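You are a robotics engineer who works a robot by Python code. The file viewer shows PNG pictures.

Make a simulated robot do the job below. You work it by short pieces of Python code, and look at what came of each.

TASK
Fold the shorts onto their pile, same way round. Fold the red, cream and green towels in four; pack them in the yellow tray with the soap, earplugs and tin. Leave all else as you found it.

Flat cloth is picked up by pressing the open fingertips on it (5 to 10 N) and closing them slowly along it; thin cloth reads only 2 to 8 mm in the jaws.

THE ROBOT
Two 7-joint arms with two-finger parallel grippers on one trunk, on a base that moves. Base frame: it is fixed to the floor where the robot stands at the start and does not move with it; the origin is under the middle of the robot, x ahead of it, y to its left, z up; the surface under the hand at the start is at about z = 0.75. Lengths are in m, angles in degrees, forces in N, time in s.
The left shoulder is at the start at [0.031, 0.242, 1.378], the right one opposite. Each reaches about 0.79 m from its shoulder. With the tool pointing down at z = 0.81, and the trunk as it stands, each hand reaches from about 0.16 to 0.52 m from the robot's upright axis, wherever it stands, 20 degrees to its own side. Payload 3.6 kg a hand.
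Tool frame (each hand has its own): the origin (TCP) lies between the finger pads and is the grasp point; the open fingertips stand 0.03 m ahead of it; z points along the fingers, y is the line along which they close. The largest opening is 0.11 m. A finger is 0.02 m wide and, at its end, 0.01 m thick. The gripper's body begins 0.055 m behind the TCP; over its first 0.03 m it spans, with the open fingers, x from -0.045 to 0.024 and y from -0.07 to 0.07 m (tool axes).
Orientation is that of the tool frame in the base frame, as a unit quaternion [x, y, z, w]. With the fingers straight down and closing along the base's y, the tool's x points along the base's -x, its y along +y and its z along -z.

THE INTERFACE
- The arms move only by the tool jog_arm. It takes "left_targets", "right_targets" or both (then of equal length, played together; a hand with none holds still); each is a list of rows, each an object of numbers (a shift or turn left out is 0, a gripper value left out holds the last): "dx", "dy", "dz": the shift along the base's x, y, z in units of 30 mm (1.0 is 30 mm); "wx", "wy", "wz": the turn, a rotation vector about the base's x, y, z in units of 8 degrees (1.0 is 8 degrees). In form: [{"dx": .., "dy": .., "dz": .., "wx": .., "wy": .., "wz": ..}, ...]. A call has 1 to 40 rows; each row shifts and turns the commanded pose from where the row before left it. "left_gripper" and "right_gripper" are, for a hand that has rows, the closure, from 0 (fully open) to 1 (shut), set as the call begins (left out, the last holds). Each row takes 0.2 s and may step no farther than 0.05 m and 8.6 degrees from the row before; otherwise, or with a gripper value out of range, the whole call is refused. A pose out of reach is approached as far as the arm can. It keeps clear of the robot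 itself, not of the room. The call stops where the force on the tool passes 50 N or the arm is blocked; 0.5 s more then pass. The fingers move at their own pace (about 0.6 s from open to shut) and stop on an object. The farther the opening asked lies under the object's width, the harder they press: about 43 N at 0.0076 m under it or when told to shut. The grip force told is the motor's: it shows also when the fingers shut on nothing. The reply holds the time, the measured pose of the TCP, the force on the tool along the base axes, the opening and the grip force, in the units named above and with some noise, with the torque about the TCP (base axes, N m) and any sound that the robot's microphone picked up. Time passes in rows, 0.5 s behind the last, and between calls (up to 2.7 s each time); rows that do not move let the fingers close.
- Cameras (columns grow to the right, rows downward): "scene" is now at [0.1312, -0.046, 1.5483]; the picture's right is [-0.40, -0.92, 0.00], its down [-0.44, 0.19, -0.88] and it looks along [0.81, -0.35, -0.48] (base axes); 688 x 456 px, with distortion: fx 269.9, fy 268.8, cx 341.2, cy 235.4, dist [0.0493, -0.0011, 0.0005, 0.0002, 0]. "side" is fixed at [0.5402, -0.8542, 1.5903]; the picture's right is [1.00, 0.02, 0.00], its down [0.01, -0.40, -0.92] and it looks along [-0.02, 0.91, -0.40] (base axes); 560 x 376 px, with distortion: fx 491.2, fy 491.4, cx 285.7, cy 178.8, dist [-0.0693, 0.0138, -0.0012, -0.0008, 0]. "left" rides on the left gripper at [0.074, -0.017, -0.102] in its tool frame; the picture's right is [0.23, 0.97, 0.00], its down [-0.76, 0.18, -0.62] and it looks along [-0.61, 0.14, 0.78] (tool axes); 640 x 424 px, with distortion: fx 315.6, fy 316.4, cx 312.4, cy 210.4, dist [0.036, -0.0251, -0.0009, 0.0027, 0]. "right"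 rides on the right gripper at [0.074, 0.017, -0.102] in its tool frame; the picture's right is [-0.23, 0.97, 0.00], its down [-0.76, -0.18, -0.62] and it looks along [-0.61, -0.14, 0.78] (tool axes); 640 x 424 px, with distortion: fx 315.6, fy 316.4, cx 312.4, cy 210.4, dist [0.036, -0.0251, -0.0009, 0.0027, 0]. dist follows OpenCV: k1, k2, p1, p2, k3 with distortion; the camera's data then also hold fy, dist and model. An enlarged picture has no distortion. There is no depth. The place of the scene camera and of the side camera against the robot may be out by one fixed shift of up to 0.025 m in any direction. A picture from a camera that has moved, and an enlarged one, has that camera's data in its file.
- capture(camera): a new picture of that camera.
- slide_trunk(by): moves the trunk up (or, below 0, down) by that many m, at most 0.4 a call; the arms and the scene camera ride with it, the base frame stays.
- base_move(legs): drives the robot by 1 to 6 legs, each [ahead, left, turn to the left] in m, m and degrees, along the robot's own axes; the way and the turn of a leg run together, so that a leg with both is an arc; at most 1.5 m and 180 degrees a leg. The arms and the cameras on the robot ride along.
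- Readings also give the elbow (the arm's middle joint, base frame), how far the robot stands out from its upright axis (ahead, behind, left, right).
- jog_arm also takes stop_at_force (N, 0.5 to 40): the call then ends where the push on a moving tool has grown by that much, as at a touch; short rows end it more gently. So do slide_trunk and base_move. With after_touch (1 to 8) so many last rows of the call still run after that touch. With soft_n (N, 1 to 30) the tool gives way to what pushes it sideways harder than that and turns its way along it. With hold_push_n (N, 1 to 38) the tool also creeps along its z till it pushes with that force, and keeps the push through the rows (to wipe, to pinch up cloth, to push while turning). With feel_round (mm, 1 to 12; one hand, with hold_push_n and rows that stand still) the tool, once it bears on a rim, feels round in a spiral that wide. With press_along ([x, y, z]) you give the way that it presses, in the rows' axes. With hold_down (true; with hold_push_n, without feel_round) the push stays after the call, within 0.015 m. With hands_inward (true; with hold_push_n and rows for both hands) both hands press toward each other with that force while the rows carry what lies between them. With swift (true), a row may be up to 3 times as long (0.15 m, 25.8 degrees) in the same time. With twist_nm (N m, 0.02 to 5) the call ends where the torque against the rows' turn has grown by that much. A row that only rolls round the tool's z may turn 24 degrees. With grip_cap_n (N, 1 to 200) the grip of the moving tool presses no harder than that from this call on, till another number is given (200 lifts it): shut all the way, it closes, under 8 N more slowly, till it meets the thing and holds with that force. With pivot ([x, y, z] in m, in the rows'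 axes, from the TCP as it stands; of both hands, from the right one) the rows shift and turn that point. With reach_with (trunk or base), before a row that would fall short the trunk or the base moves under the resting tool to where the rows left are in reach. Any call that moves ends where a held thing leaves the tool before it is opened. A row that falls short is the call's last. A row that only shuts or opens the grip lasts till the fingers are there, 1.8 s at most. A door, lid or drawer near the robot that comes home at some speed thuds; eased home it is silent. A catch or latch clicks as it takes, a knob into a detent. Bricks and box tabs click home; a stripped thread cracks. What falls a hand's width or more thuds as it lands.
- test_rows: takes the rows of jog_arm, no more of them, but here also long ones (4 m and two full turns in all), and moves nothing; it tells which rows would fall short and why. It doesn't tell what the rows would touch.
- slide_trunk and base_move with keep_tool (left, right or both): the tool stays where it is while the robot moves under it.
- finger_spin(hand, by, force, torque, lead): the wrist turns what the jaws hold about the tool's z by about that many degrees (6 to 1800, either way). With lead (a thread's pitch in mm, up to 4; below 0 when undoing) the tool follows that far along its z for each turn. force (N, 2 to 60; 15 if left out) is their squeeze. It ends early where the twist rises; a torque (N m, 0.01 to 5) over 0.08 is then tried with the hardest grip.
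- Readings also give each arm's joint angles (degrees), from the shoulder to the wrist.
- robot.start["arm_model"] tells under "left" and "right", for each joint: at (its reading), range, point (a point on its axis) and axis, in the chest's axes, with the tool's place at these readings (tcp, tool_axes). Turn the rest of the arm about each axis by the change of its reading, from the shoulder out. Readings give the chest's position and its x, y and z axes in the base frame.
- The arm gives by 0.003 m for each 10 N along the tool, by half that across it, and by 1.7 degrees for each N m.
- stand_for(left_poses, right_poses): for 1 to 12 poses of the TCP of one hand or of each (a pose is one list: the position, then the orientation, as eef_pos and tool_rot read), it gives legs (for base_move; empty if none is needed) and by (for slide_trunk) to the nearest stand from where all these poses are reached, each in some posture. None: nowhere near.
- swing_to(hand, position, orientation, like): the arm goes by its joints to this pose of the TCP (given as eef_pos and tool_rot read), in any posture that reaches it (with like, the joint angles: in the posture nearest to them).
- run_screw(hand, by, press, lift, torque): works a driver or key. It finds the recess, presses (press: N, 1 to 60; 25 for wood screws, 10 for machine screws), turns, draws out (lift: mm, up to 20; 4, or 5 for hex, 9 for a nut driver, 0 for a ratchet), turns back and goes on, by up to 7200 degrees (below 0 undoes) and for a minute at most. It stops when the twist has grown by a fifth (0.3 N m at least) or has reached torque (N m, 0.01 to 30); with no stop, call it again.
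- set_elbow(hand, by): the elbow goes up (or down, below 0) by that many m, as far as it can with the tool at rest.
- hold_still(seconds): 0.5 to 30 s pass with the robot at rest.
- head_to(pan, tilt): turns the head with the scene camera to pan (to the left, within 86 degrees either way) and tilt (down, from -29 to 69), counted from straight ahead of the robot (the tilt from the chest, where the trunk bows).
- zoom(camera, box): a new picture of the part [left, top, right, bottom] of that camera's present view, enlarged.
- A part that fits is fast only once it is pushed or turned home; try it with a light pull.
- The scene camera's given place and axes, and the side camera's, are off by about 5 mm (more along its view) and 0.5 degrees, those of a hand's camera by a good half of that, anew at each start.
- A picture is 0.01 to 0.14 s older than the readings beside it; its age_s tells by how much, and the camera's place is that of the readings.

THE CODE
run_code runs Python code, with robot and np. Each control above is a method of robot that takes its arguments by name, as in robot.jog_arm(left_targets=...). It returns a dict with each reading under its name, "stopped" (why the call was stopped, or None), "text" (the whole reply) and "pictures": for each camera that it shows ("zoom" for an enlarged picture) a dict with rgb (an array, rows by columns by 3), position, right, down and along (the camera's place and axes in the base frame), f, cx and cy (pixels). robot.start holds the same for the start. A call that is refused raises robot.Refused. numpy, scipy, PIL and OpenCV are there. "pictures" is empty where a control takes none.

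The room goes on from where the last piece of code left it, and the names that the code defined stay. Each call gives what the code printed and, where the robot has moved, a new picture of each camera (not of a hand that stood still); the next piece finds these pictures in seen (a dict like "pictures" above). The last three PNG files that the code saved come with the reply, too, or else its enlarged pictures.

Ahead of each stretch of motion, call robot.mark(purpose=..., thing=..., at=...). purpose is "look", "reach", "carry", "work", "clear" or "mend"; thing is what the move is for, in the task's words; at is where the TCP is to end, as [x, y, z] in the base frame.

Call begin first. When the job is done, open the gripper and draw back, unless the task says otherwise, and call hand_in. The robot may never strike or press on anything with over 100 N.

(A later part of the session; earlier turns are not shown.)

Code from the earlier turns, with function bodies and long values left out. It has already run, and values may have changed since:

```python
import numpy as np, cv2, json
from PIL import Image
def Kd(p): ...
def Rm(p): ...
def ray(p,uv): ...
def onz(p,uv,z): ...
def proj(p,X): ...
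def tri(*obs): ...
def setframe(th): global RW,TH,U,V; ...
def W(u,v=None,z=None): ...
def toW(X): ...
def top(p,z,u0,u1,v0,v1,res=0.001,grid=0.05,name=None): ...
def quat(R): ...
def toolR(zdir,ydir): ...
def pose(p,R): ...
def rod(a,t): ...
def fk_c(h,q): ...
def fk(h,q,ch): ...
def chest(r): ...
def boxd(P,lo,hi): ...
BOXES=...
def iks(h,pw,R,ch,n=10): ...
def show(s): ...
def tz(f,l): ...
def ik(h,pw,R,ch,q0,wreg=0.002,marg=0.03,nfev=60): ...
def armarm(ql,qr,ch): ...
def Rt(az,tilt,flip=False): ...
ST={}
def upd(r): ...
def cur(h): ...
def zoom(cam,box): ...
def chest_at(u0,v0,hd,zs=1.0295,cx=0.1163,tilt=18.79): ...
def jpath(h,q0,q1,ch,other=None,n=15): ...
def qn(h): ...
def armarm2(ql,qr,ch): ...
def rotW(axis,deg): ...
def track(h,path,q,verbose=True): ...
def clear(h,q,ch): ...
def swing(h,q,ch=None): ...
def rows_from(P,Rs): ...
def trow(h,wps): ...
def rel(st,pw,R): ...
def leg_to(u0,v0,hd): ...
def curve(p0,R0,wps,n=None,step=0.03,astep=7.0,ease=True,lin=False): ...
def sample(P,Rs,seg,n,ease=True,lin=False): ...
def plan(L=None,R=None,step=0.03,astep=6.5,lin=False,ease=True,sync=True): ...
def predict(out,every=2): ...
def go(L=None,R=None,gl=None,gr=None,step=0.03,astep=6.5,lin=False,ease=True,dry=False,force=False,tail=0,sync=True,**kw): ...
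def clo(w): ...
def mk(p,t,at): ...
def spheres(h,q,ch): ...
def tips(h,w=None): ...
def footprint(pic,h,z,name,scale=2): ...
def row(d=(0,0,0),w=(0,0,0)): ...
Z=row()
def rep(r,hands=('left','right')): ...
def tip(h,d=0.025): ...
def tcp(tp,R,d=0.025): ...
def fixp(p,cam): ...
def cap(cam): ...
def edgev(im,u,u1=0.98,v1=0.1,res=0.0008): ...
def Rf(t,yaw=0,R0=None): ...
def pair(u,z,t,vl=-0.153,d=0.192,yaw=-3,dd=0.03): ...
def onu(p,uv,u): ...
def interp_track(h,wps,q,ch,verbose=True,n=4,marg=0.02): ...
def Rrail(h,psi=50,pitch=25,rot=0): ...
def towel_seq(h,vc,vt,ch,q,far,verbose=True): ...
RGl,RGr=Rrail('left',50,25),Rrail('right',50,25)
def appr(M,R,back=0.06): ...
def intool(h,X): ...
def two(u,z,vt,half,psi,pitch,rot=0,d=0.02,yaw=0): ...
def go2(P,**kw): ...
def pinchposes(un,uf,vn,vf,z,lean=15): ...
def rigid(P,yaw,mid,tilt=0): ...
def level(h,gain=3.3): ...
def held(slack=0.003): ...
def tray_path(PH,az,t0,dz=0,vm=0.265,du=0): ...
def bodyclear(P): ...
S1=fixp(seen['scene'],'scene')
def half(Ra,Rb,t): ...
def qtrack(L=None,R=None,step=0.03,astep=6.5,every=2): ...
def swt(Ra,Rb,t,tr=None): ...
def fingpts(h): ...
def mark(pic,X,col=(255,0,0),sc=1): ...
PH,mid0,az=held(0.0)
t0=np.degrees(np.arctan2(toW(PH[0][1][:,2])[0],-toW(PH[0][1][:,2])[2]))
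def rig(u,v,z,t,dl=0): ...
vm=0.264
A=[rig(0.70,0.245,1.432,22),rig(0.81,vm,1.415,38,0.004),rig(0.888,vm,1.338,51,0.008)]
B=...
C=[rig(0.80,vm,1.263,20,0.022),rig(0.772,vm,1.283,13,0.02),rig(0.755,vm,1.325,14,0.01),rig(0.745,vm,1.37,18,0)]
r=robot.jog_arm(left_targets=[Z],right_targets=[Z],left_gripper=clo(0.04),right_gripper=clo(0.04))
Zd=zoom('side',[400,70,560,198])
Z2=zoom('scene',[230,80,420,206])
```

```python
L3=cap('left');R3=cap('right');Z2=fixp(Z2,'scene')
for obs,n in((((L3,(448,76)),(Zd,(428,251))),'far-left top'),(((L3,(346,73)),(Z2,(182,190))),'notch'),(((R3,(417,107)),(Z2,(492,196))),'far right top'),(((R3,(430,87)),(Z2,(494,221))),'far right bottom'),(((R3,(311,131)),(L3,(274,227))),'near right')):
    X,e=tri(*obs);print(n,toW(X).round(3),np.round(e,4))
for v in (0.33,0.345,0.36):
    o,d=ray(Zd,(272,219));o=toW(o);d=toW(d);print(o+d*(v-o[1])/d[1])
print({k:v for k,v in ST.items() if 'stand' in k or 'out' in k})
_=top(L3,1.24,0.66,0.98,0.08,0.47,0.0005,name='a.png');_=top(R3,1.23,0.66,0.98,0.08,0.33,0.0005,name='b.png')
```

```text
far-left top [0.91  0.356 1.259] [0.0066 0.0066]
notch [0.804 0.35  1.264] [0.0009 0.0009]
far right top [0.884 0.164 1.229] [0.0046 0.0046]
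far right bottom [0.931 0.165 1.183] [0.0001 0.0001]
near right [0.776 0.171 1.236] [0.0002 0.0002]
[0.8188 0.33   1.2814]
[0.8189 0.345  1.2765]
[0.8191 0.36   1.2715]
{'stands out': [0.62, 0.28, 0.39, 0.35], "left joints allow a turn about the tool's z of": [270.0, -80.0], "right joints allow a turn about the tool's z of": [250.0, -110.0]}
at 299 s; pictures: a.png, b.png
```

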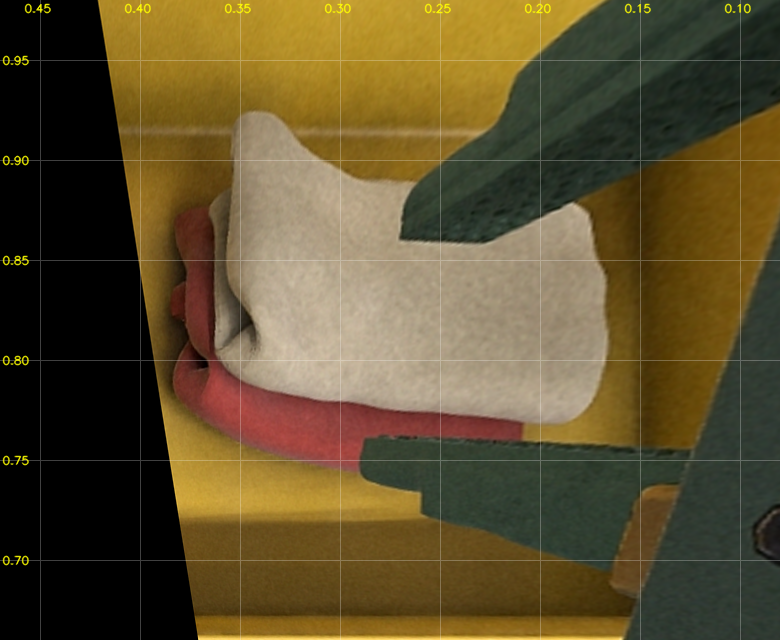

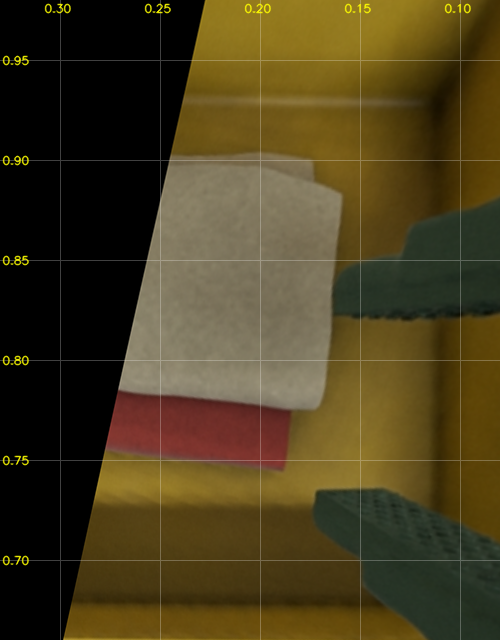

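```python
mk('reach','green towel',(0.52,-0.02,0.955))
r=rep(robot.base_move(legs=[leg_to(0.082,-0.245,0)]))
x,y,hd=ST['robot x, y, heading'];v0=toW([x,y,0])[1]
go(L=[((0.60,v0+0.19,1.385),Rf(16)),((0.52,v0+0.22,1.345),Rf(15))],R=[((0.60,v0-0.10,1.385),Rf(16)),((0.52,v0-0.22,1.345),Rf(15))],dry=True)
Zp=fixp(zoom('scene',[250,85,450,218]),'scene');Image.fromarray(Zp['rgb']).save('a.png')
```

```text
stopped: None  t 303.1
  left p [ 0.6612 -0.1088  1.3984] z [ 0.31 -0.02 -0.95] y [ 0.94 -0.12  0.31] F [ 0.  -0.3 -0.1] Mtool [ 0.01  0.06 -0.  ] w 0.0406 gf 0.1 q [ 111.   20.  -94.   66. -120.  105.   97.] elb [0.39 0.08 1.52]
  right p [ 0.6471 -0.2637  1.398 ] z [ 0.34  0.18 -0.92] y [ 0.94 -0.12  0.32] F [-0.4  0.6 -0.2] Mtool [-0.06 -0.06 -0.02] w 0.0406 gf 0.1 q [ 112.   12.  -96.   67. -107.   91.  -57.] elb [ 0.4  -0.51  1.53]
  base [ 0.076 -0.24 ] 0.0 zs 1.4198
10 rows; every row is in reach
({'arms': 0.038}, {'left': array([ 110.,   49.,  -92.,  112., -123.,  108.,  118.]), 'right': array([ 121.,   50., -107.,  113., -113.,   98.,  -59.])})
at 303 s; pictures: scene, right, left, side, a.png
```

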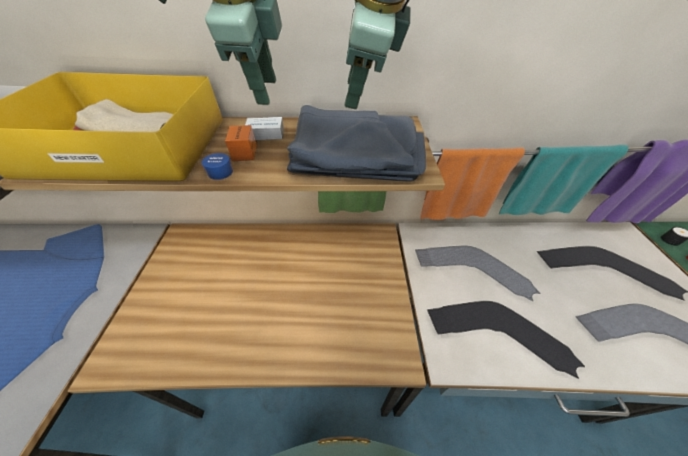

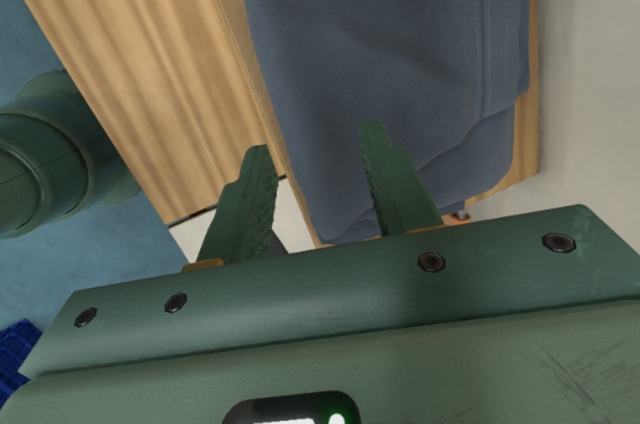

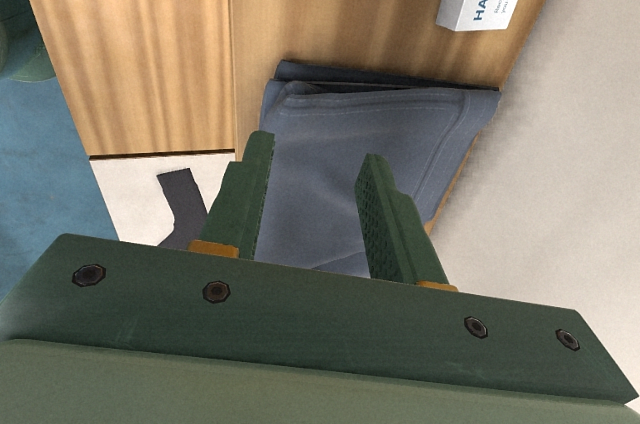

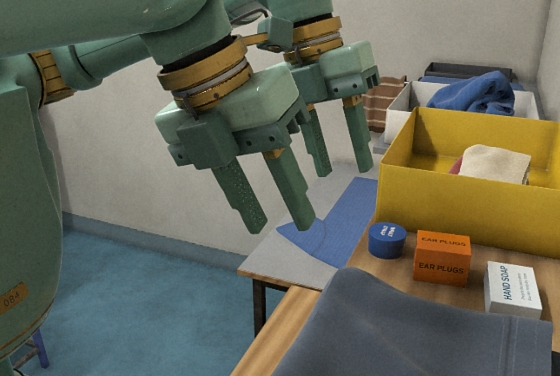

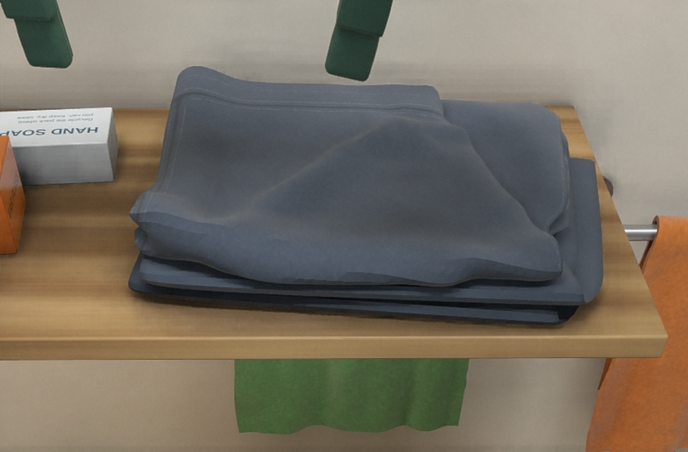

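```python
go(L=[((0.60,v0+0.19,1.385),Rf(16)),((0.52,v0+0.22,1.345),Rf(15))],R=[((0.60,v0-0.10,1.385),Rf(16)),((0.52,v0-0.22,1.345),Rf(15))],gl=clo(0.06),gr=clo(0.06))
r=rep(robot.slide_trunk(by=-0.39))
r=robot.head_to(pan=0,tilt=24);upd(r)
ZS=fixp(zoom('scene',[280,160,460,280]),'scene');Image.fromarray(ZS['rgb']).save('a.png')
```

```text
stopped: None  t 305.5
  left p [ 0.5195 -0.0195  1.3445] z [ 0.26  0.   -0.96] y [0.96 0.   0.26] F [ 0.2 -0.2 -0.3] Mtool [ 0.    0.03 -0.  ] w 0.0595 gf 0.1 q [ 110.   49.  -92.  113. -123.  109.  118.] elb [0.32 0.22 1.49]
  right p [ 0.5194 -0.4596  1.345 ] z [ 0.26  0.   -0.97] y [0.97 0.   0.26] F [-0.1  0.1 -0.1] Mtool [-0.01 -0.02 -0.01] w 0.0595 gf 0.1 q [ 121.   50. -107.  113. -113.   98.  -58.] elb [ 0.3  -0.7   1.52]
  base [ 0.076 -0.24 ] 0.0 zs 1.4198
stopped: None  t 311.0
  left p [ 0.5198 -0.0194  0.9558] z [ 0.26  0.   -0.96] y [0.96 0.   0.26] F [-0.  -0.2  0. ] Mtool [-0.01  0.03 -0.  ] w 0.0595 gf 0.2 q [ 115.   56.  -69.  135. -131.  129.  123.] elb [0.41 0.25 1.05]
  right p [ 0.5195 -0.4595  0.9559] z [ 0.26  0.   -0.97] y [ 0.97 -0.    0.26] F [ 0.   0.  -0.1] Mtool [-0.01  0.02 -0.02] w 0.0595 gf 0.1 q [ 128.   60.  -84.  136. -121.  116.  -53.] elb [ 0.38 -0.73  1.09]
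  base [ 0.076 -0.24 ] 0.0 zs 1.0294
at 312 s; pictures: scene, right, left, side, a.png
```

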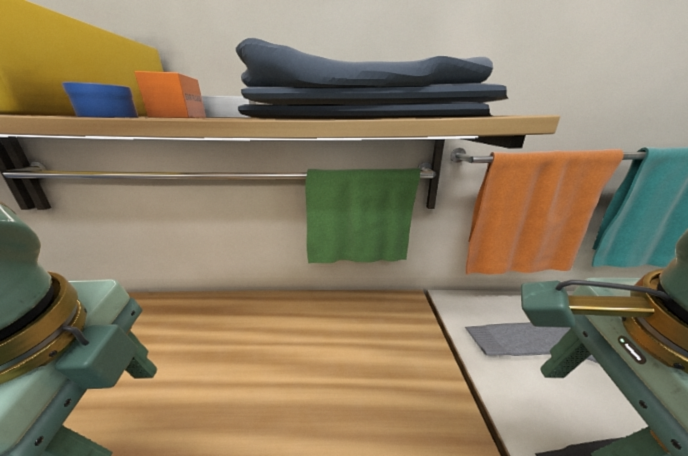

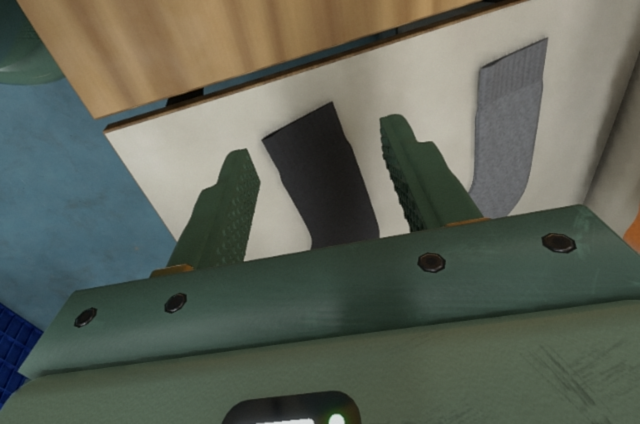

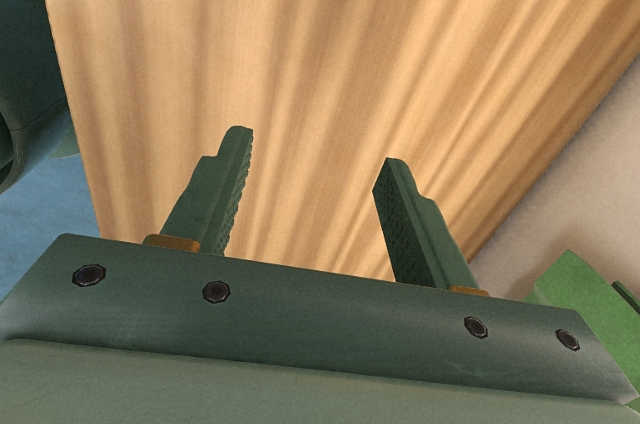

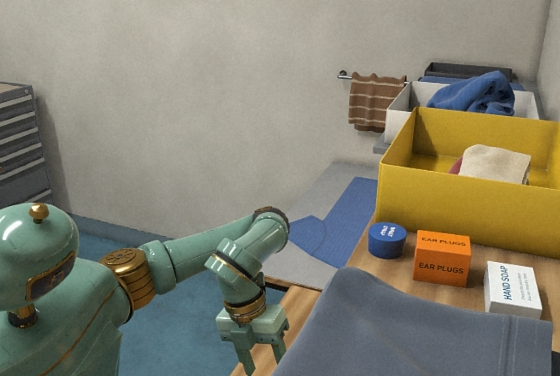

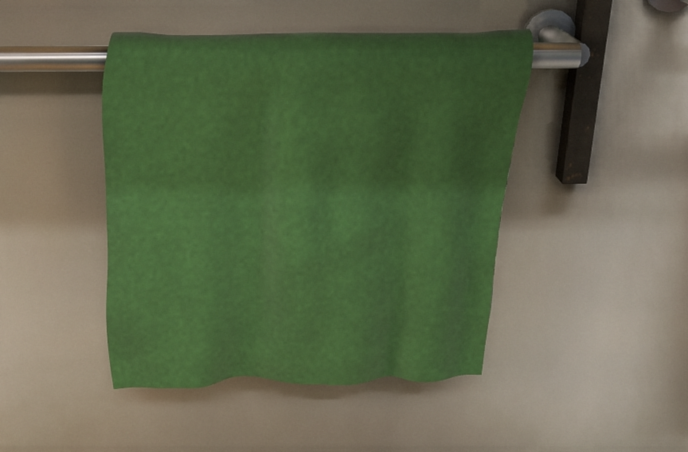

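```python
for uv in[(114,388),(482,374)]: print(onu(ZS,uv,0.905))
S2=cap('scene')
X,e=tri((S2,(467,273)),(S1,(575,274)));print('orange corner',toW(X),e)
BOXES['orange']=((0.87,-0.8,0.85),(0.97,-0.515,1.12));BOXES['armR']=((0.66,-0.46,1.125),(1,-0.41,1.17))
Ml=np.array([0.903,-0.183,0.889]);Mr=np.array([0.905,-0.368,0.887])
pl,pr=tcp(Ml,RGl,0.125),tcp(Mr,RGr,0.125)
Rl0,Rr0=cur('left')[1],cur('right')[1]
Lp=[((0.62,-0.04,0.91),swt(Rl0,RGl,0.35)),((0.73,-0.07,0.905),swt(Rl0,RGl,0.72)),(pl,RGl)]
Rp=[((0.62,-0.46,0.905),swt(Rr0,RGr,0.35)),((0.73,-0.46,0.90),swt(Rr0,RGr,0.75)),(pr,RGr)]
qtrack(L=Lp+appr(Ml,RGl),R=Rp+appr(Mr,RGr),astep=7.5)
```

```text
[ 0.905  -0.1543  0.875 ]
[ 0.905  -0.3845  0.8852]
orange corner [ 0.8937 -0.5248  0.8553] [0.000334447681014386, 0.0003344476810143998]
left min j6 43.0 max j4 135.0 end [ 96.  19. -68.  52. -89.  43. -48.] {'rail': 0.024} 26
right min j6 50.0 max j4 135.0 end [ 93.  26. -62.  51. -85.  50. -60.] {'rail': 0.024, 'bracketR': 0.041, 'orange': -0.007} 26
every row is in reach
at 312 s; pictures: scene, side
```

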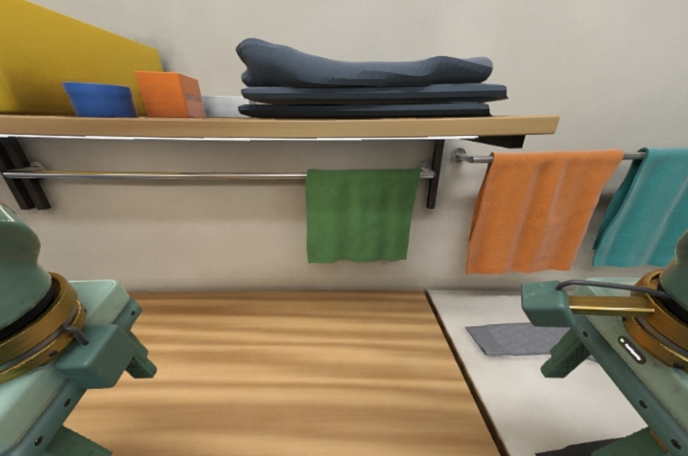

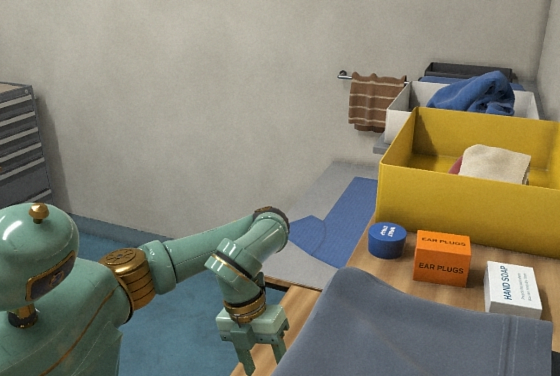

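```python
BOXES['orange']=((0.882,-0.8,0.85),(0.97,-0.518,1.12))
RG2=Rrail('right',45,25);pr=tcp(Mr,RG2,0.125)
Rp=[((0.62,-0.455,0.905),swt(Rr0,RG2,0.35)),((0.73,-0.45,0.90),swt(Rr0,RG2,0.75)),(pr,RG2)]
qtrack(L=Lp+appr(Ml,RGl),R=Rp+appr(Mr,RG2),astep=7.5)
mk('reach','green towel',pl)
go(L=Lp,R=Rp,astep=7.5)
ZL=zoom('left',[220,0,430,140]);ZR=fixp(zoom('right',[220,0,430,140]),'right');ZS=fixp(zoom('scene',[275,190,435,296]),'scene')
Image.fromarray(ZL['rgb']).save('a.png');Image.fromarray(ZR['rgb']).save('b.png');Image.fromarray(ZS['rgb']).save('c.png')
```

```text
left min j6 43.0 max j4 135.0 end [ 96.  19. -68.  52. -89.  43. -48.] {'rail': 0.024} 26
right min j6 44.0 max j4 135.0 end [ 92.  29. -64.  58. -92.  44. -46.] {'rail': 0.029, 'bracketR': 0.048, 'orange': 0.014, 'armR': 0.044} 26
every row is in reach
stopped: None  t 317.0
  left p [ 0.8308 -0.096   0.9416] z [ 0.58 -0.69 -0.43] y [-0.76 -0.65 -0.  ] F [ 0.3 -0.5 -2.4] Mtool [ 0.01  0.25 -0.01] w 0.0595 gf 0.0 q [ 95.  37. -66.  76. -96.  46. -35.] elb [0.47 0.18 0.97]
  right p [ 0.8257 -0.4481  0.939 ] z [ 0.64  0.64 -0.43] y [ 0.71 -0.71  0.  ] F [-1.5  0.7  0.6] Mtool [-0.14 -0.06  0.  ] w 0.0595 gf 0.1 q [ 91.  46. -62.  79. -95.  48. -37.] elb [ 0.44 -0.68  0.97]
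  base [ 0.076 -0.24 ] 0.0 zs 1.0295
at 317 s; pictures: scene, right, left, side, a.png, b.png, c.png
```

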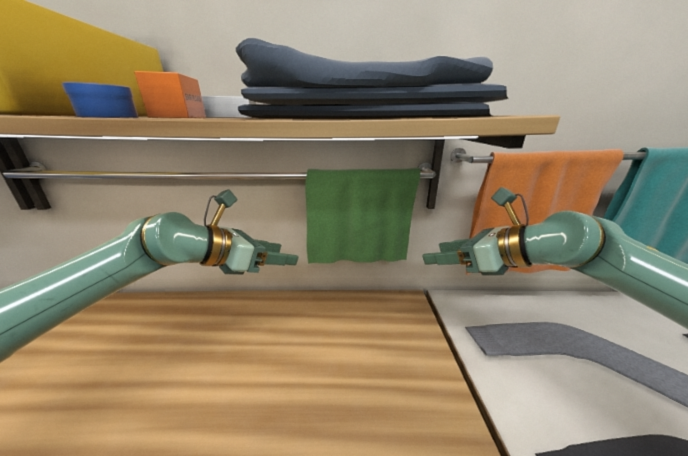

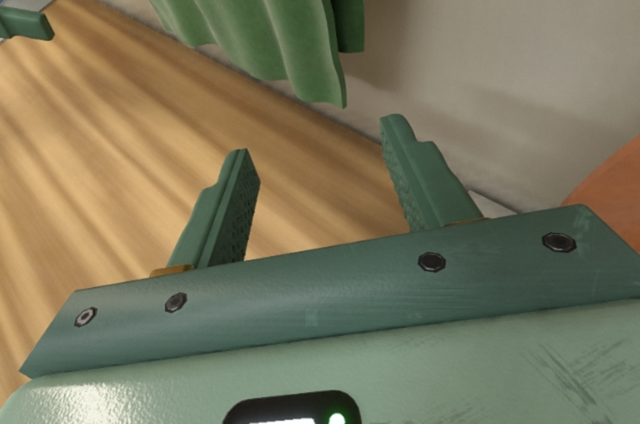

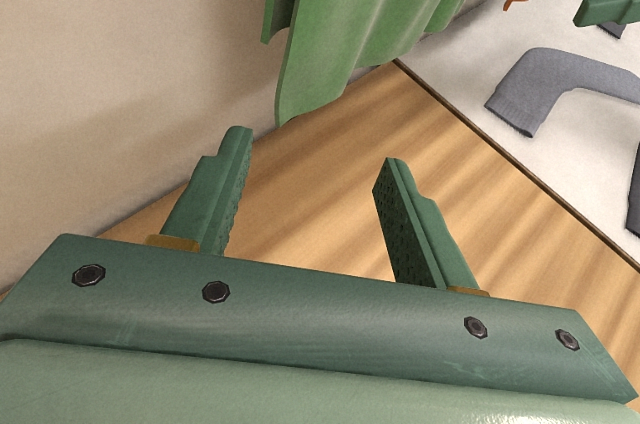

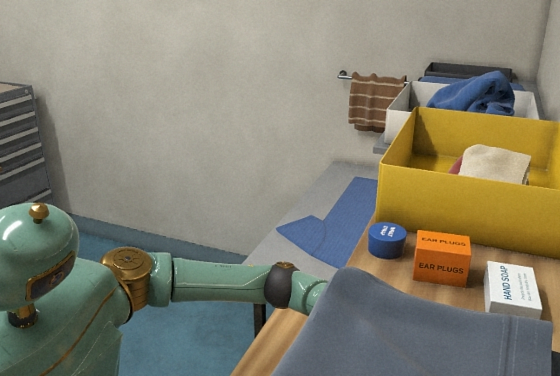

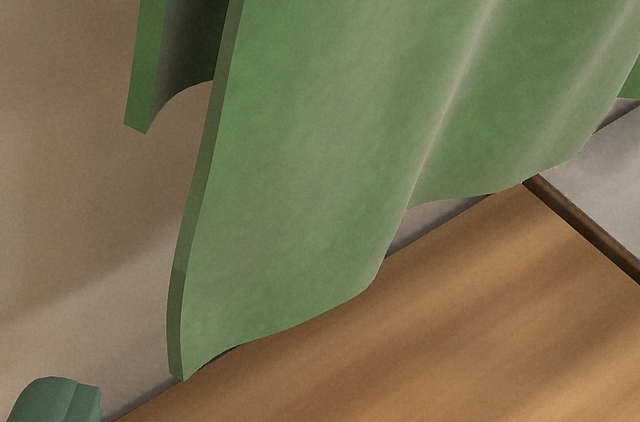

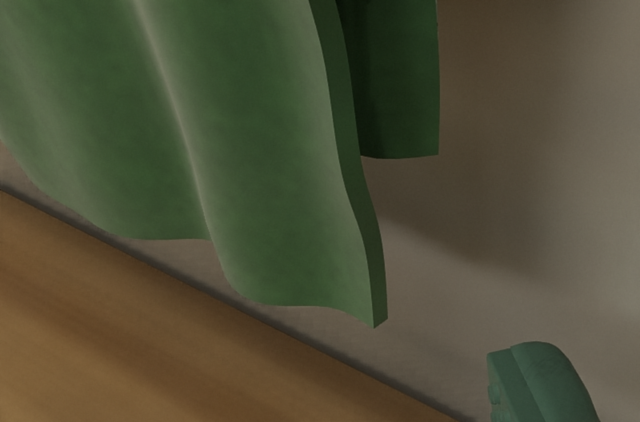

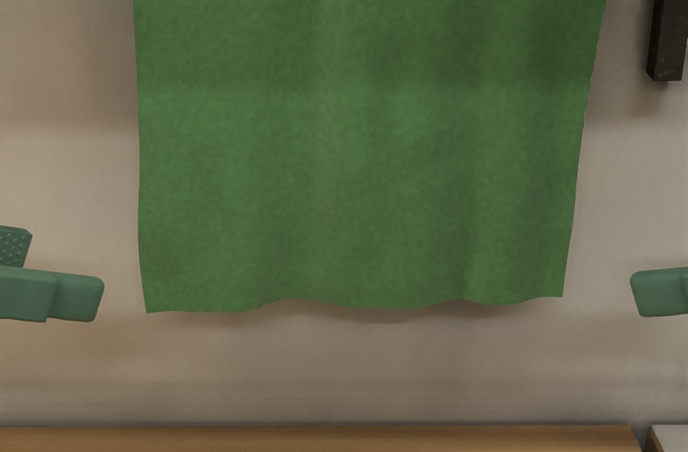

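```python
ZSr=dict(ZS);ZSr['position']=np.array(ZS['position'])-W(0,0.006,0.006)
for a,b in(((184,381),(146,313)),((290,328),(205,311)),((372,285),(250,309))):
    X,e=tri((ZL,a),(ZS,b));print('L',toW(X).round(4),np.round(e,4))
for a,b in(((374,328),(563,297)),((335,308),(540,297)),((255,302),(505,304)),((208,238),(465,298))):
    X,e=tri((ZR,a),(ZSr,b));print('R',toW(X).round(4),np.round(e,4))
for z in(0.91,0.92,0.93): print('back',toW(onz(ZL,(135,130),z)).round(3),toW(onz(ZR,(438,154),z)).round(3))
```

```text
L [ 0.9019 -0.1538  0.8754] [0.0008 0.0008]
L [ 0.8994 -0.1861  0.8771] [0.0018 0.0018]
L [ 0.8959 -0.2111  0.8804] [0.0017 0.0017]
R [ 0.9069 -0.3917  0.8764] [0.0011 0.0011]
R [ 0.9079 -0.3793  0.8758] [0.0012 0.0012]
R [ 0.9011 -0.359   0.8746] [0.0017 0.0017]
R [ 0.9091 -0.3371  0.8759] [0.0003 0.0003]
back [ 0.938 -0.167  0.91 ] [ 0.926 -0.399  0.91 ]
back [ 0.929 -0.158  0.92 ] [ 0.916 -0.407  0.92 ]
back [ 0.919 -0.149  0.93 ] [ 0.906 -0.414  0.93 ]
at 317 s; pictures: none, as the robot has not moved
```

```python
Ml=np.array([0.900,-0.182,0.885]);Mr=np.array([0.904,-0.364,0.884])
mk('reach','green towel',tcp(Ml,RGl,0.03))
go(L=appr(Ml,RGl),R=appr(Mr,RG2),step=0.018)
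Z2=fixp(zoom('scene',[275,200,435,306]),'scene')
```

```text
stopped: None  t 318.9
  left p [ 0.882  -0.1609  0.8971] z [ 0.58 -0.7  -0.42] y [-0.77 -0.64 -0.01] F [ 0.5 -0.4 -2.2] Mtool [-0.01  0.24 -0.  ] w 0.0595 gf 0.2 q [ 94.  20. -65.  54. -92.  43. -47.] elb [0.51 0.09 0.96]
  right p [ 0.8847 -0.3831  0.8964] z [ 0.64  0.64 -0.42] y [ 0.71 -0.71 -0.  ] F [-1.4  0.9  0.6] Mtool [-0.17 -0.05  0.02] w 0.0595 gf 0.0 q [ 91.  28. -62.  58. -94.  44. -45.] elb [ 0.49 -0.6   0.95]
  base [ 0.076 -0.24 ] 0.0 zs 1.0295
at 319 s; pictures: scene, right, left, side, 465_zoom.png
```

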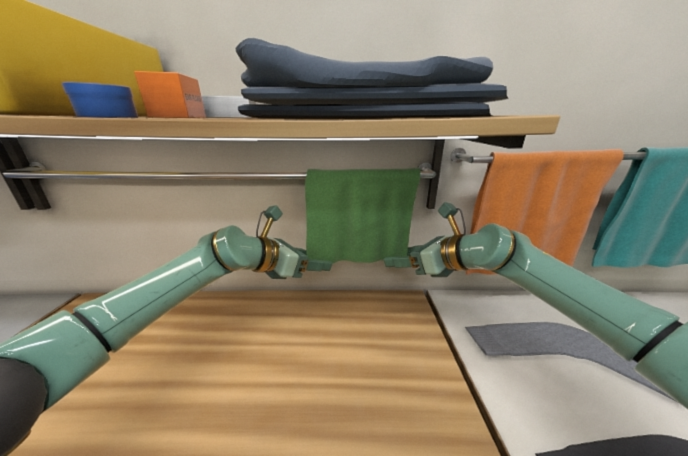

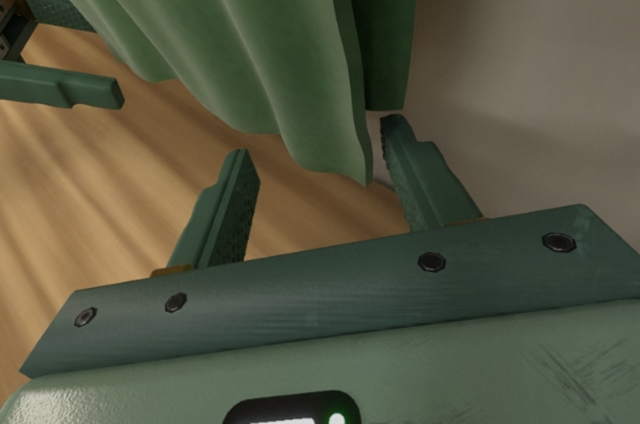

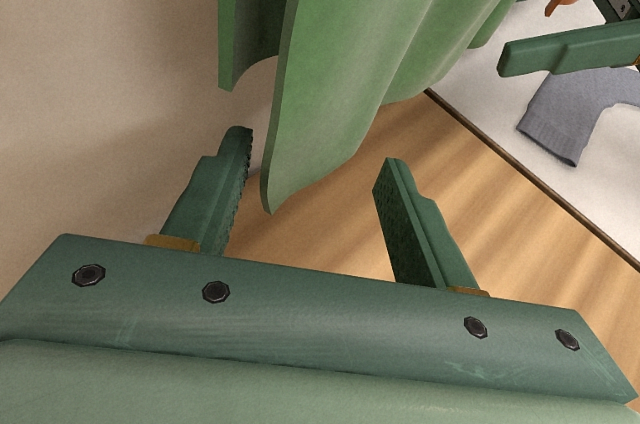

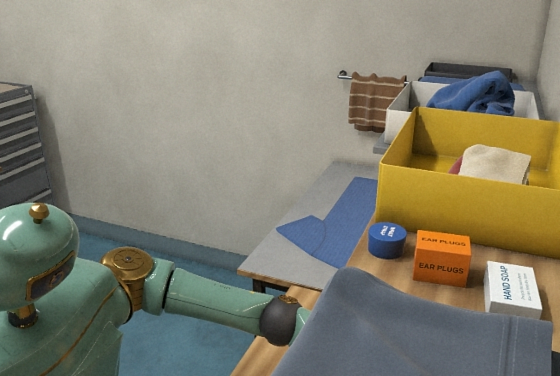

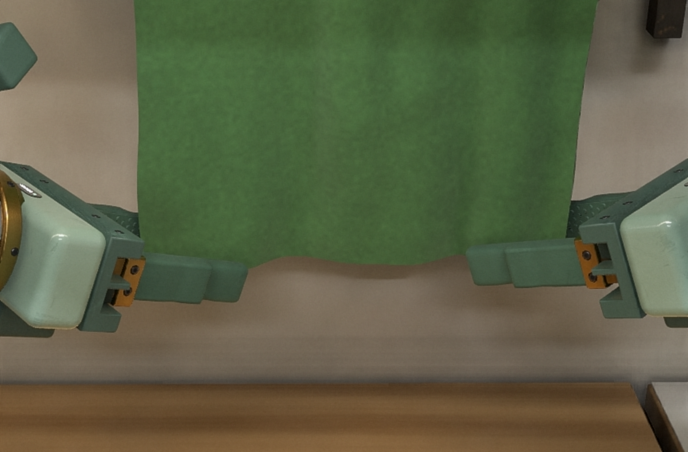

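```python
r=rep(robot.jog_arm(left_targets=[Z]*5,right_targets=[Z]*5,left_gripper=1,right_gripper=1,grip_cap_n=40))
Z2=fixp(zoom('scene',[275,200,435,306]),'scene')
print(tip('left',0.02),tip('right',0.02))
vc=-0.273;vt=-0.24
P=[two(0.81,0.905,vc+0.004,0.099,50,25,6),two(0.66,0.95,-0.255,0.101,55,25,12),two(0.52,1.03,vt,0.102,62,22,10),two(0.50,1.10,vt,0.104,65,15,10),two(0.485,1.14,vt,0.105,66,12,10)]
qtrack(L=[p[0] for p in P],R=[p[1] for p in P],step=0.025)
```

```text
stopped: None  t 321.6
    left_mean force : [0.3, -0.22, -2.3]
    right_mean force : [-1.12, 1.31, 0.57]
  left p [ 0.8824 -0.1611  0.8969] z [ 0.58 -0.69 -0.42] y [-0.77 -0.64 -0.  ] F [ 0.4 -0.2 -2.3] Mtool [-0.02  0.25  0.01] w 0.0031 gf 43.2 q [ 94.  20. -65.  54. -92.  44. -47.] elb [0.51 0.09 0.96]
  right p [ 0.8842 -0.3834  0.8963] z [ 0.64  0.64 -0.42] y [ 0.7  -0.71 -0.  ] F [-1.5  0.8  0.5] Mtool [-0.19 -0.03  0.01] w 0.0028 gf 43.4 q [ 91.  28. -62.  59. -95.  44. -44.] elb [ 0.49 -0.6   0.95]
  base [ 0.076 -0.24 ] 0.0 zs 1.0295
[ 0.8941 -0.175   0.8884] [ 0.8971 -0.3706  0.8879]
left min j6 40.0 max j4 140.0 end [138.  74. -77. 139. -69.  41.   6.] {'shelf': 0.03, 'rail': 0.033} 24
right min j6 44.0 max j4 140.0 end [110.  72. -45. 138. -77.  52.   6.] {'shelf': 0.03, 'rail': 0.036, 'orange': 0.026, 'armR': 0.007} 24
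every row is in reach
at 322 s; pictures: scene, right, left, side, 468_zoom.png
```

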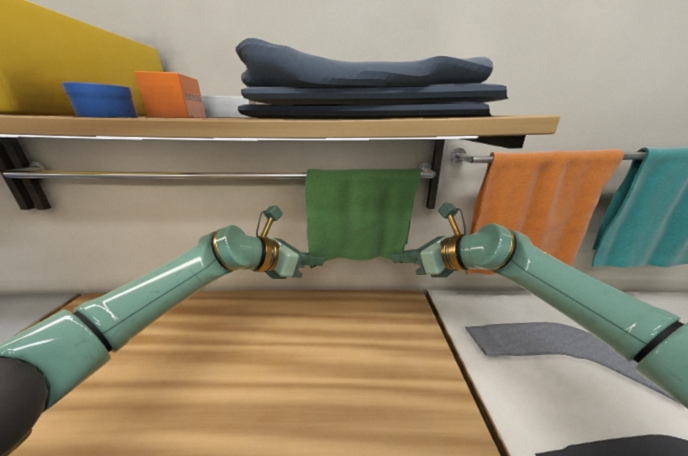

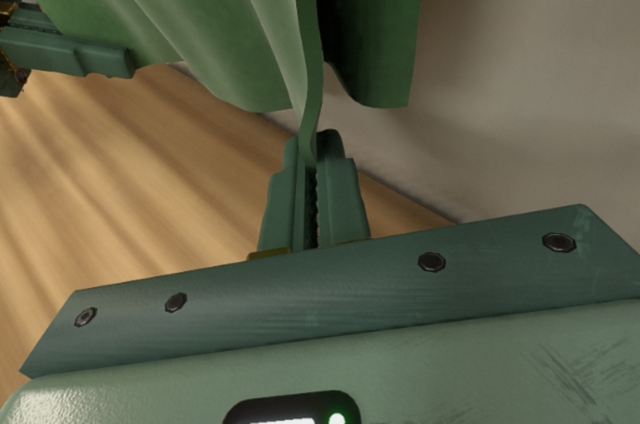

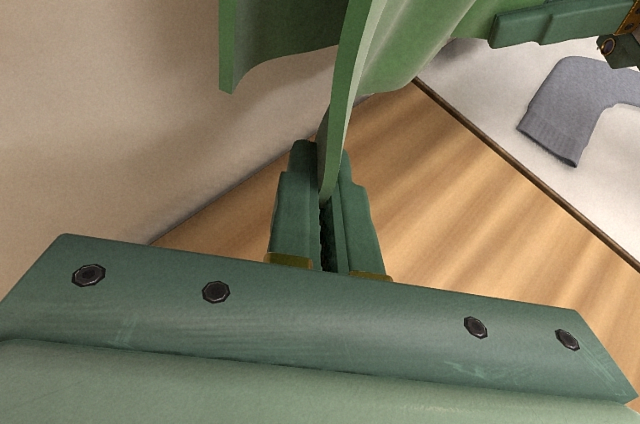

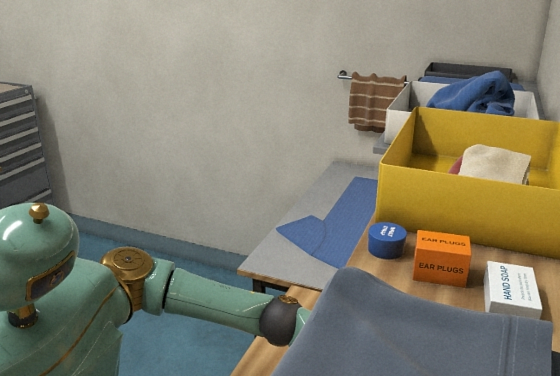

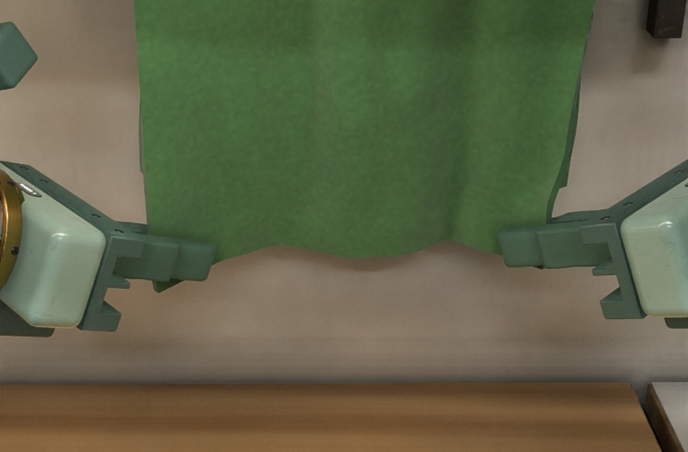

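```python
P=[two(0.81,0.90,vc+0.004,0.099,50,25,6),two(0.68,0.925,-0.257,0.101,54,25,10),two(0.575,0.975,-0.245,0.102,59,23,10),two(0.52,1.035,vt,0.102,62,21,10),two(0.50,1.10,vt,0.104,65,15,10),two(0.485,1.14,vt,0.105,66,12,10)]
qtrack(L=[p[0] for p in P],R=[p[1] for p in P],step=0.025)
mk('carry','green towel',P[-1][0][0])
go2(P,step=0.025)
r=robot.head_to(pan=0,tilt=48);upd(r)
```

```text
left min j6 39.0 max j4 140.0 end [141.  74. -80. 139. -68.  40.   5.] {'rail': 0.033} 24
right min j6 44.0 max j4 140.0 end [110.  72. -45. 138. -77.  52.   6.] {'rail': 0.036, 'orange': 0.026, 'armR': 0.026} 24
every row is in reach
stopped: None  t 326.8
  left p [ 0.4775 -0.1173  1.1452] z [ 0.36 -0.89 -0.27] y [-0.9  -0.41  0.16] F [ 0.7 -0.7 -3.4] Mtool [-0.05  0.34 -0.02] w 0.0031 gf 43.1 q [110.  69. -45. 139. -82.  53.  10.] elb [0.34 0.29 1.05]
  right p [ 0.4778 -0.3626  1.1463] z [ 0.36  0.89 -0.28] y [ 0.9  -0.41 -0.16] F [-1.2  0.5  0.1] Mtool [-0.21 -0.01  0.03] w 0.0028 gf 43.0 q [105.  70. -40. 138. -80.  55.   7.] elb [ 0.34 -0.76  1.04]
  base [ 0.076 -0.24 ] 0.0 zs 1.0295
at 328 s; pictures: scene, right, left, side
```

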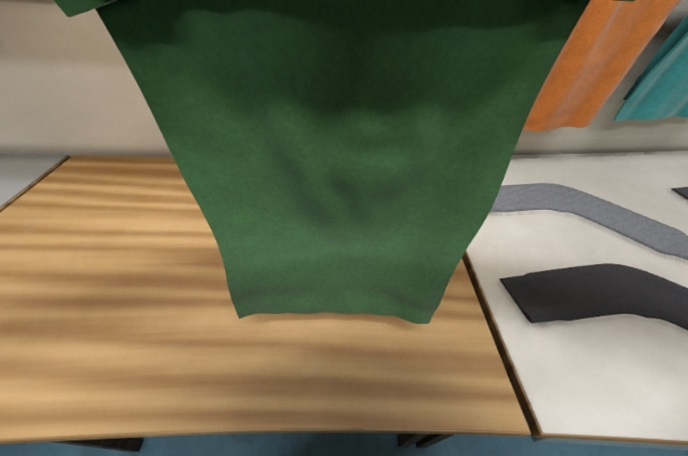

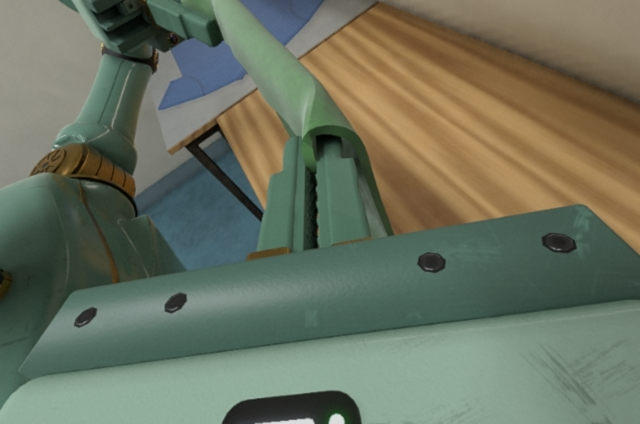

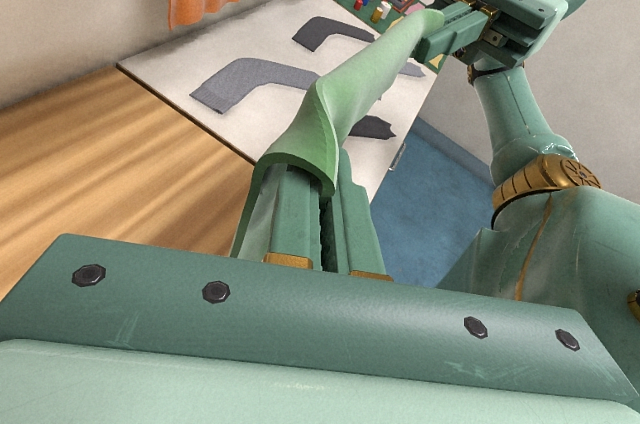

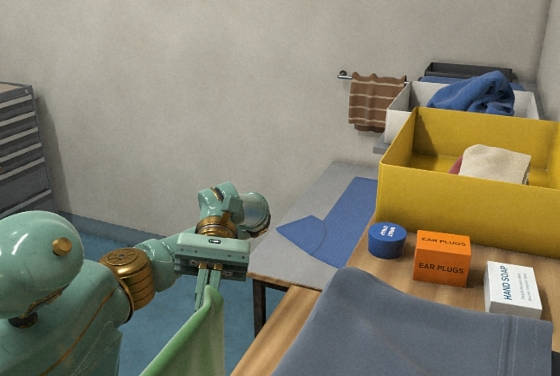

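```python
P=[two(0.505,1.10,vt,0.105,65,12,10),two(0.562,1.035,vt,0.104,62,13,10),two(0.635,0.958,vt,0.104,58,18,12),two(0.715,0.892,vt,0.103,55,25,18)]
qtrack(L=[p[0] for p in P],R=[p[1] for p in P],step=0.022)
S3=cap('scene');
X,e=tri((S2,(523,148)),(S1,(686,146)));print(toW(X),e)
print(onu(S2,(523,148),0.68),onu(S2,(523,148),0.70))
```

```text
left min j6 35.0 max j4 140.0 end [101.  49. -82. 101. -90.  45. -14.] {'shelf': 0.039} 19
right min j6 41.0 max j4 140.0 end [ 92.  49. -70. 101. -96.  53. -17.] {'shelf': 0.039, 'armR': 0.023} 19
every row is in reach
[ 0.8119 -0.5237  1.1417] [0.0008378554703489537, 0.0008378554703491429]
[ 0.68   -0.4409  1.1573] [ 0.7    -0.4535  1.1551]
at 329 s; pictures: scene, side
```

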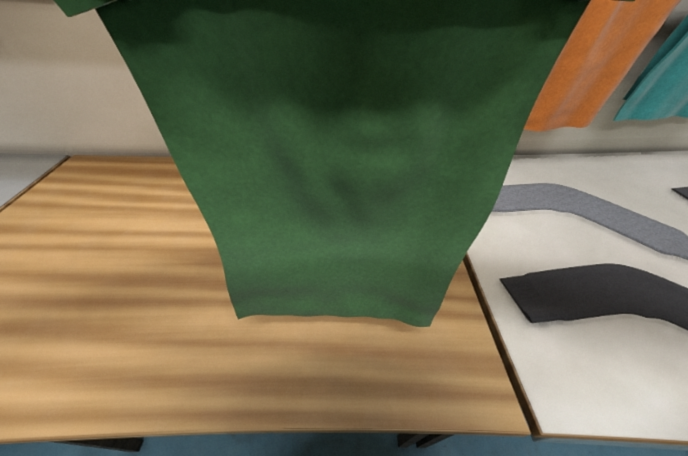

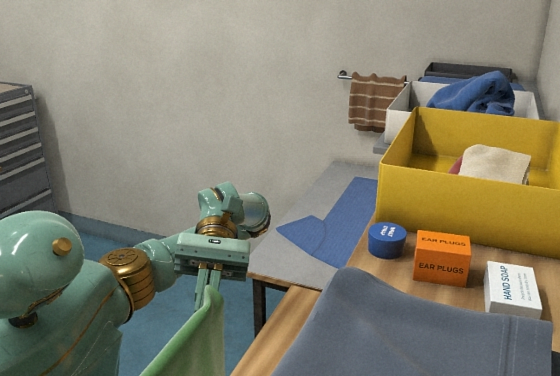

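```python
BOXES['armR']=((0.66,-0.46,1.14),(1,-0.41,1.17))
mk('work','green towel',P[-1][0][0])
go2(P,step=0.022)
S=fixp(zoom('scene',[220,130,470,335]),'scene');_=top(S,0.753,0.47,0.86,-0.47,-0.01,0.0005,name='a.png')
```

```text
stopped: None  t 333.1
  left p [ 0.7074 -0.1223  0.9041] z [ 0.36 -0.75 -0.56] y [-0.78 -0.57  0.25] F [ 0.2 -0.6 -1.9] Mtool [-0.06  0.14  0.08] w 0.0031 gf 42.0 q [ 92.  48. -70. 101. -97.  53. -16.] elb [0.44 0.22 0.97]
  right p [ 0.7081 -0.3577  0.9033] z [ 0.36  0.75 -0.56] y [ 0.78 -0.57 -0.25] F [-1.5  0.4  0.2] Mtool [-0.12  0.03 -0.1 ] w 0.0028 gf 42.9 q [ 89.  49. -66. 101. -98.  55. -18.] elb [ 0.43 -0.69  0.96]
  base [ 0.076 -0.24 ] 0.0 zs 1.0307
at 334 s; pictures: scene, right, left, side, a.png
```

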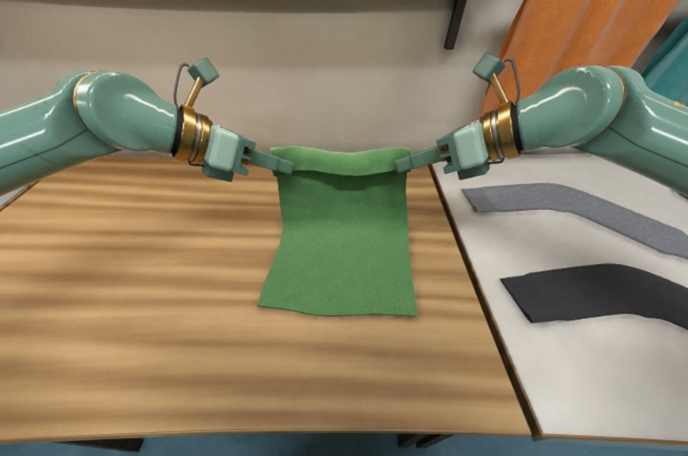

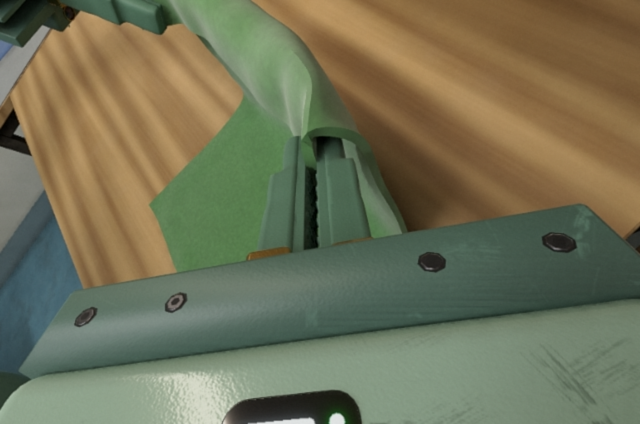

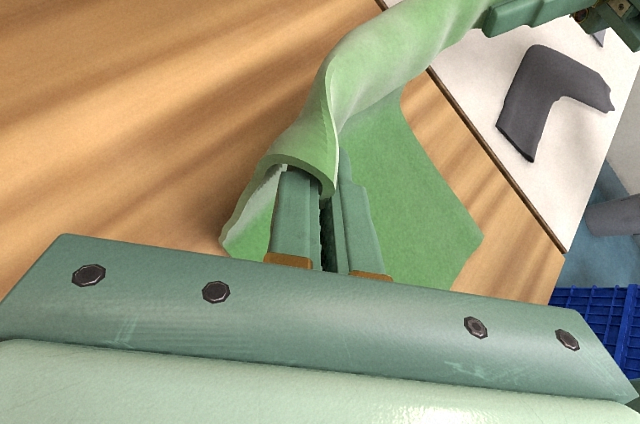

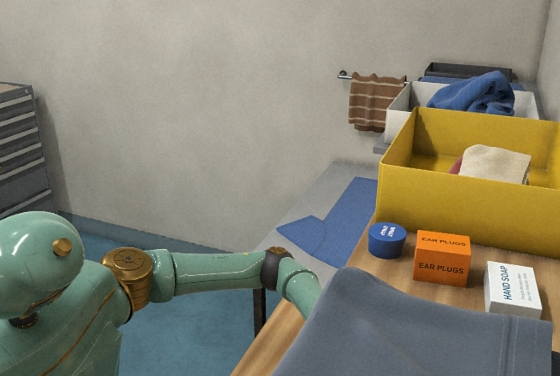

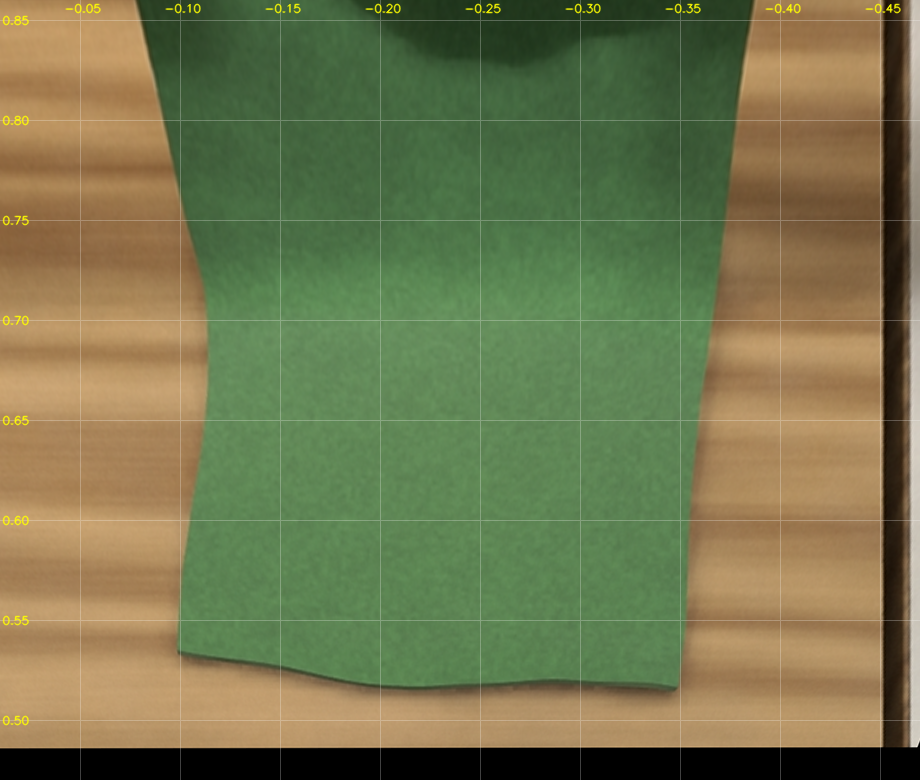

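```python
vt=-0.231
P=[two(0.688,0.865,-0.238,0.104,53,25,26,yaw=-1),two(0.615,0.83,-0.234,0.105,52,25,42,yaw=-4),two(0.543,0.782,vt,0.106,50,25,66,yaw=-6.5)]
qtrack(L=[p[0] for p in P],R=[p[1] for p in P],step=0.02)
mk('work','green towel',P[-1][0][0])
go2(P,step=0.02)
S=fixp(zoom('scene',[220,160,470,345]),'scene');_=top(S,0.756,0.47,0.80,-0.47,-0.01,0.0005,name='a.png')
```

```text
left min j6 53.0 max j4 109.0 end [ 87.  52. -79. 108. -86.  75.  -5.] {'table': 0.034} 14
right min j6 55.0 max j4 121.0 end [ 79.  57. -73. 121. -96.  64.  19.] {'table': 0.034} 14
every row is in reach
stopped: None  t 337.1
  left p [ 0.5592 -0.1126  0.7953] z [-0.23 -0.67 -0.7 ] y [-0.38 -0.61  0.7 ] F [ 0.1 -1.2 -1.6] Mtool [-0.12 -0.01  0.08] w 0.0028 gf 43.7 q [ 88.  52. -80. 108. -85.  74.  -4.] elb [0.41 0.24 0.95]
  right p [ 0.5323 -0.3505  0.796 ] z [-0.07  0.7  -0.71] y [ 0.23 -0.68 -0.7 ] F [-0.4  1.4  0.1] Mtool [-0.07  0.08 -0.12] w 0.0028 gf 43.3 q [ 79.  57. -73. 121. -96.  64.  20.] elb [ 0.38 -0.72  0.94]
  base [ 0.076 -0.24 ] 0.0 zs 1.0302
at 337 s; pictures: scene, right, left, side, a.png
```

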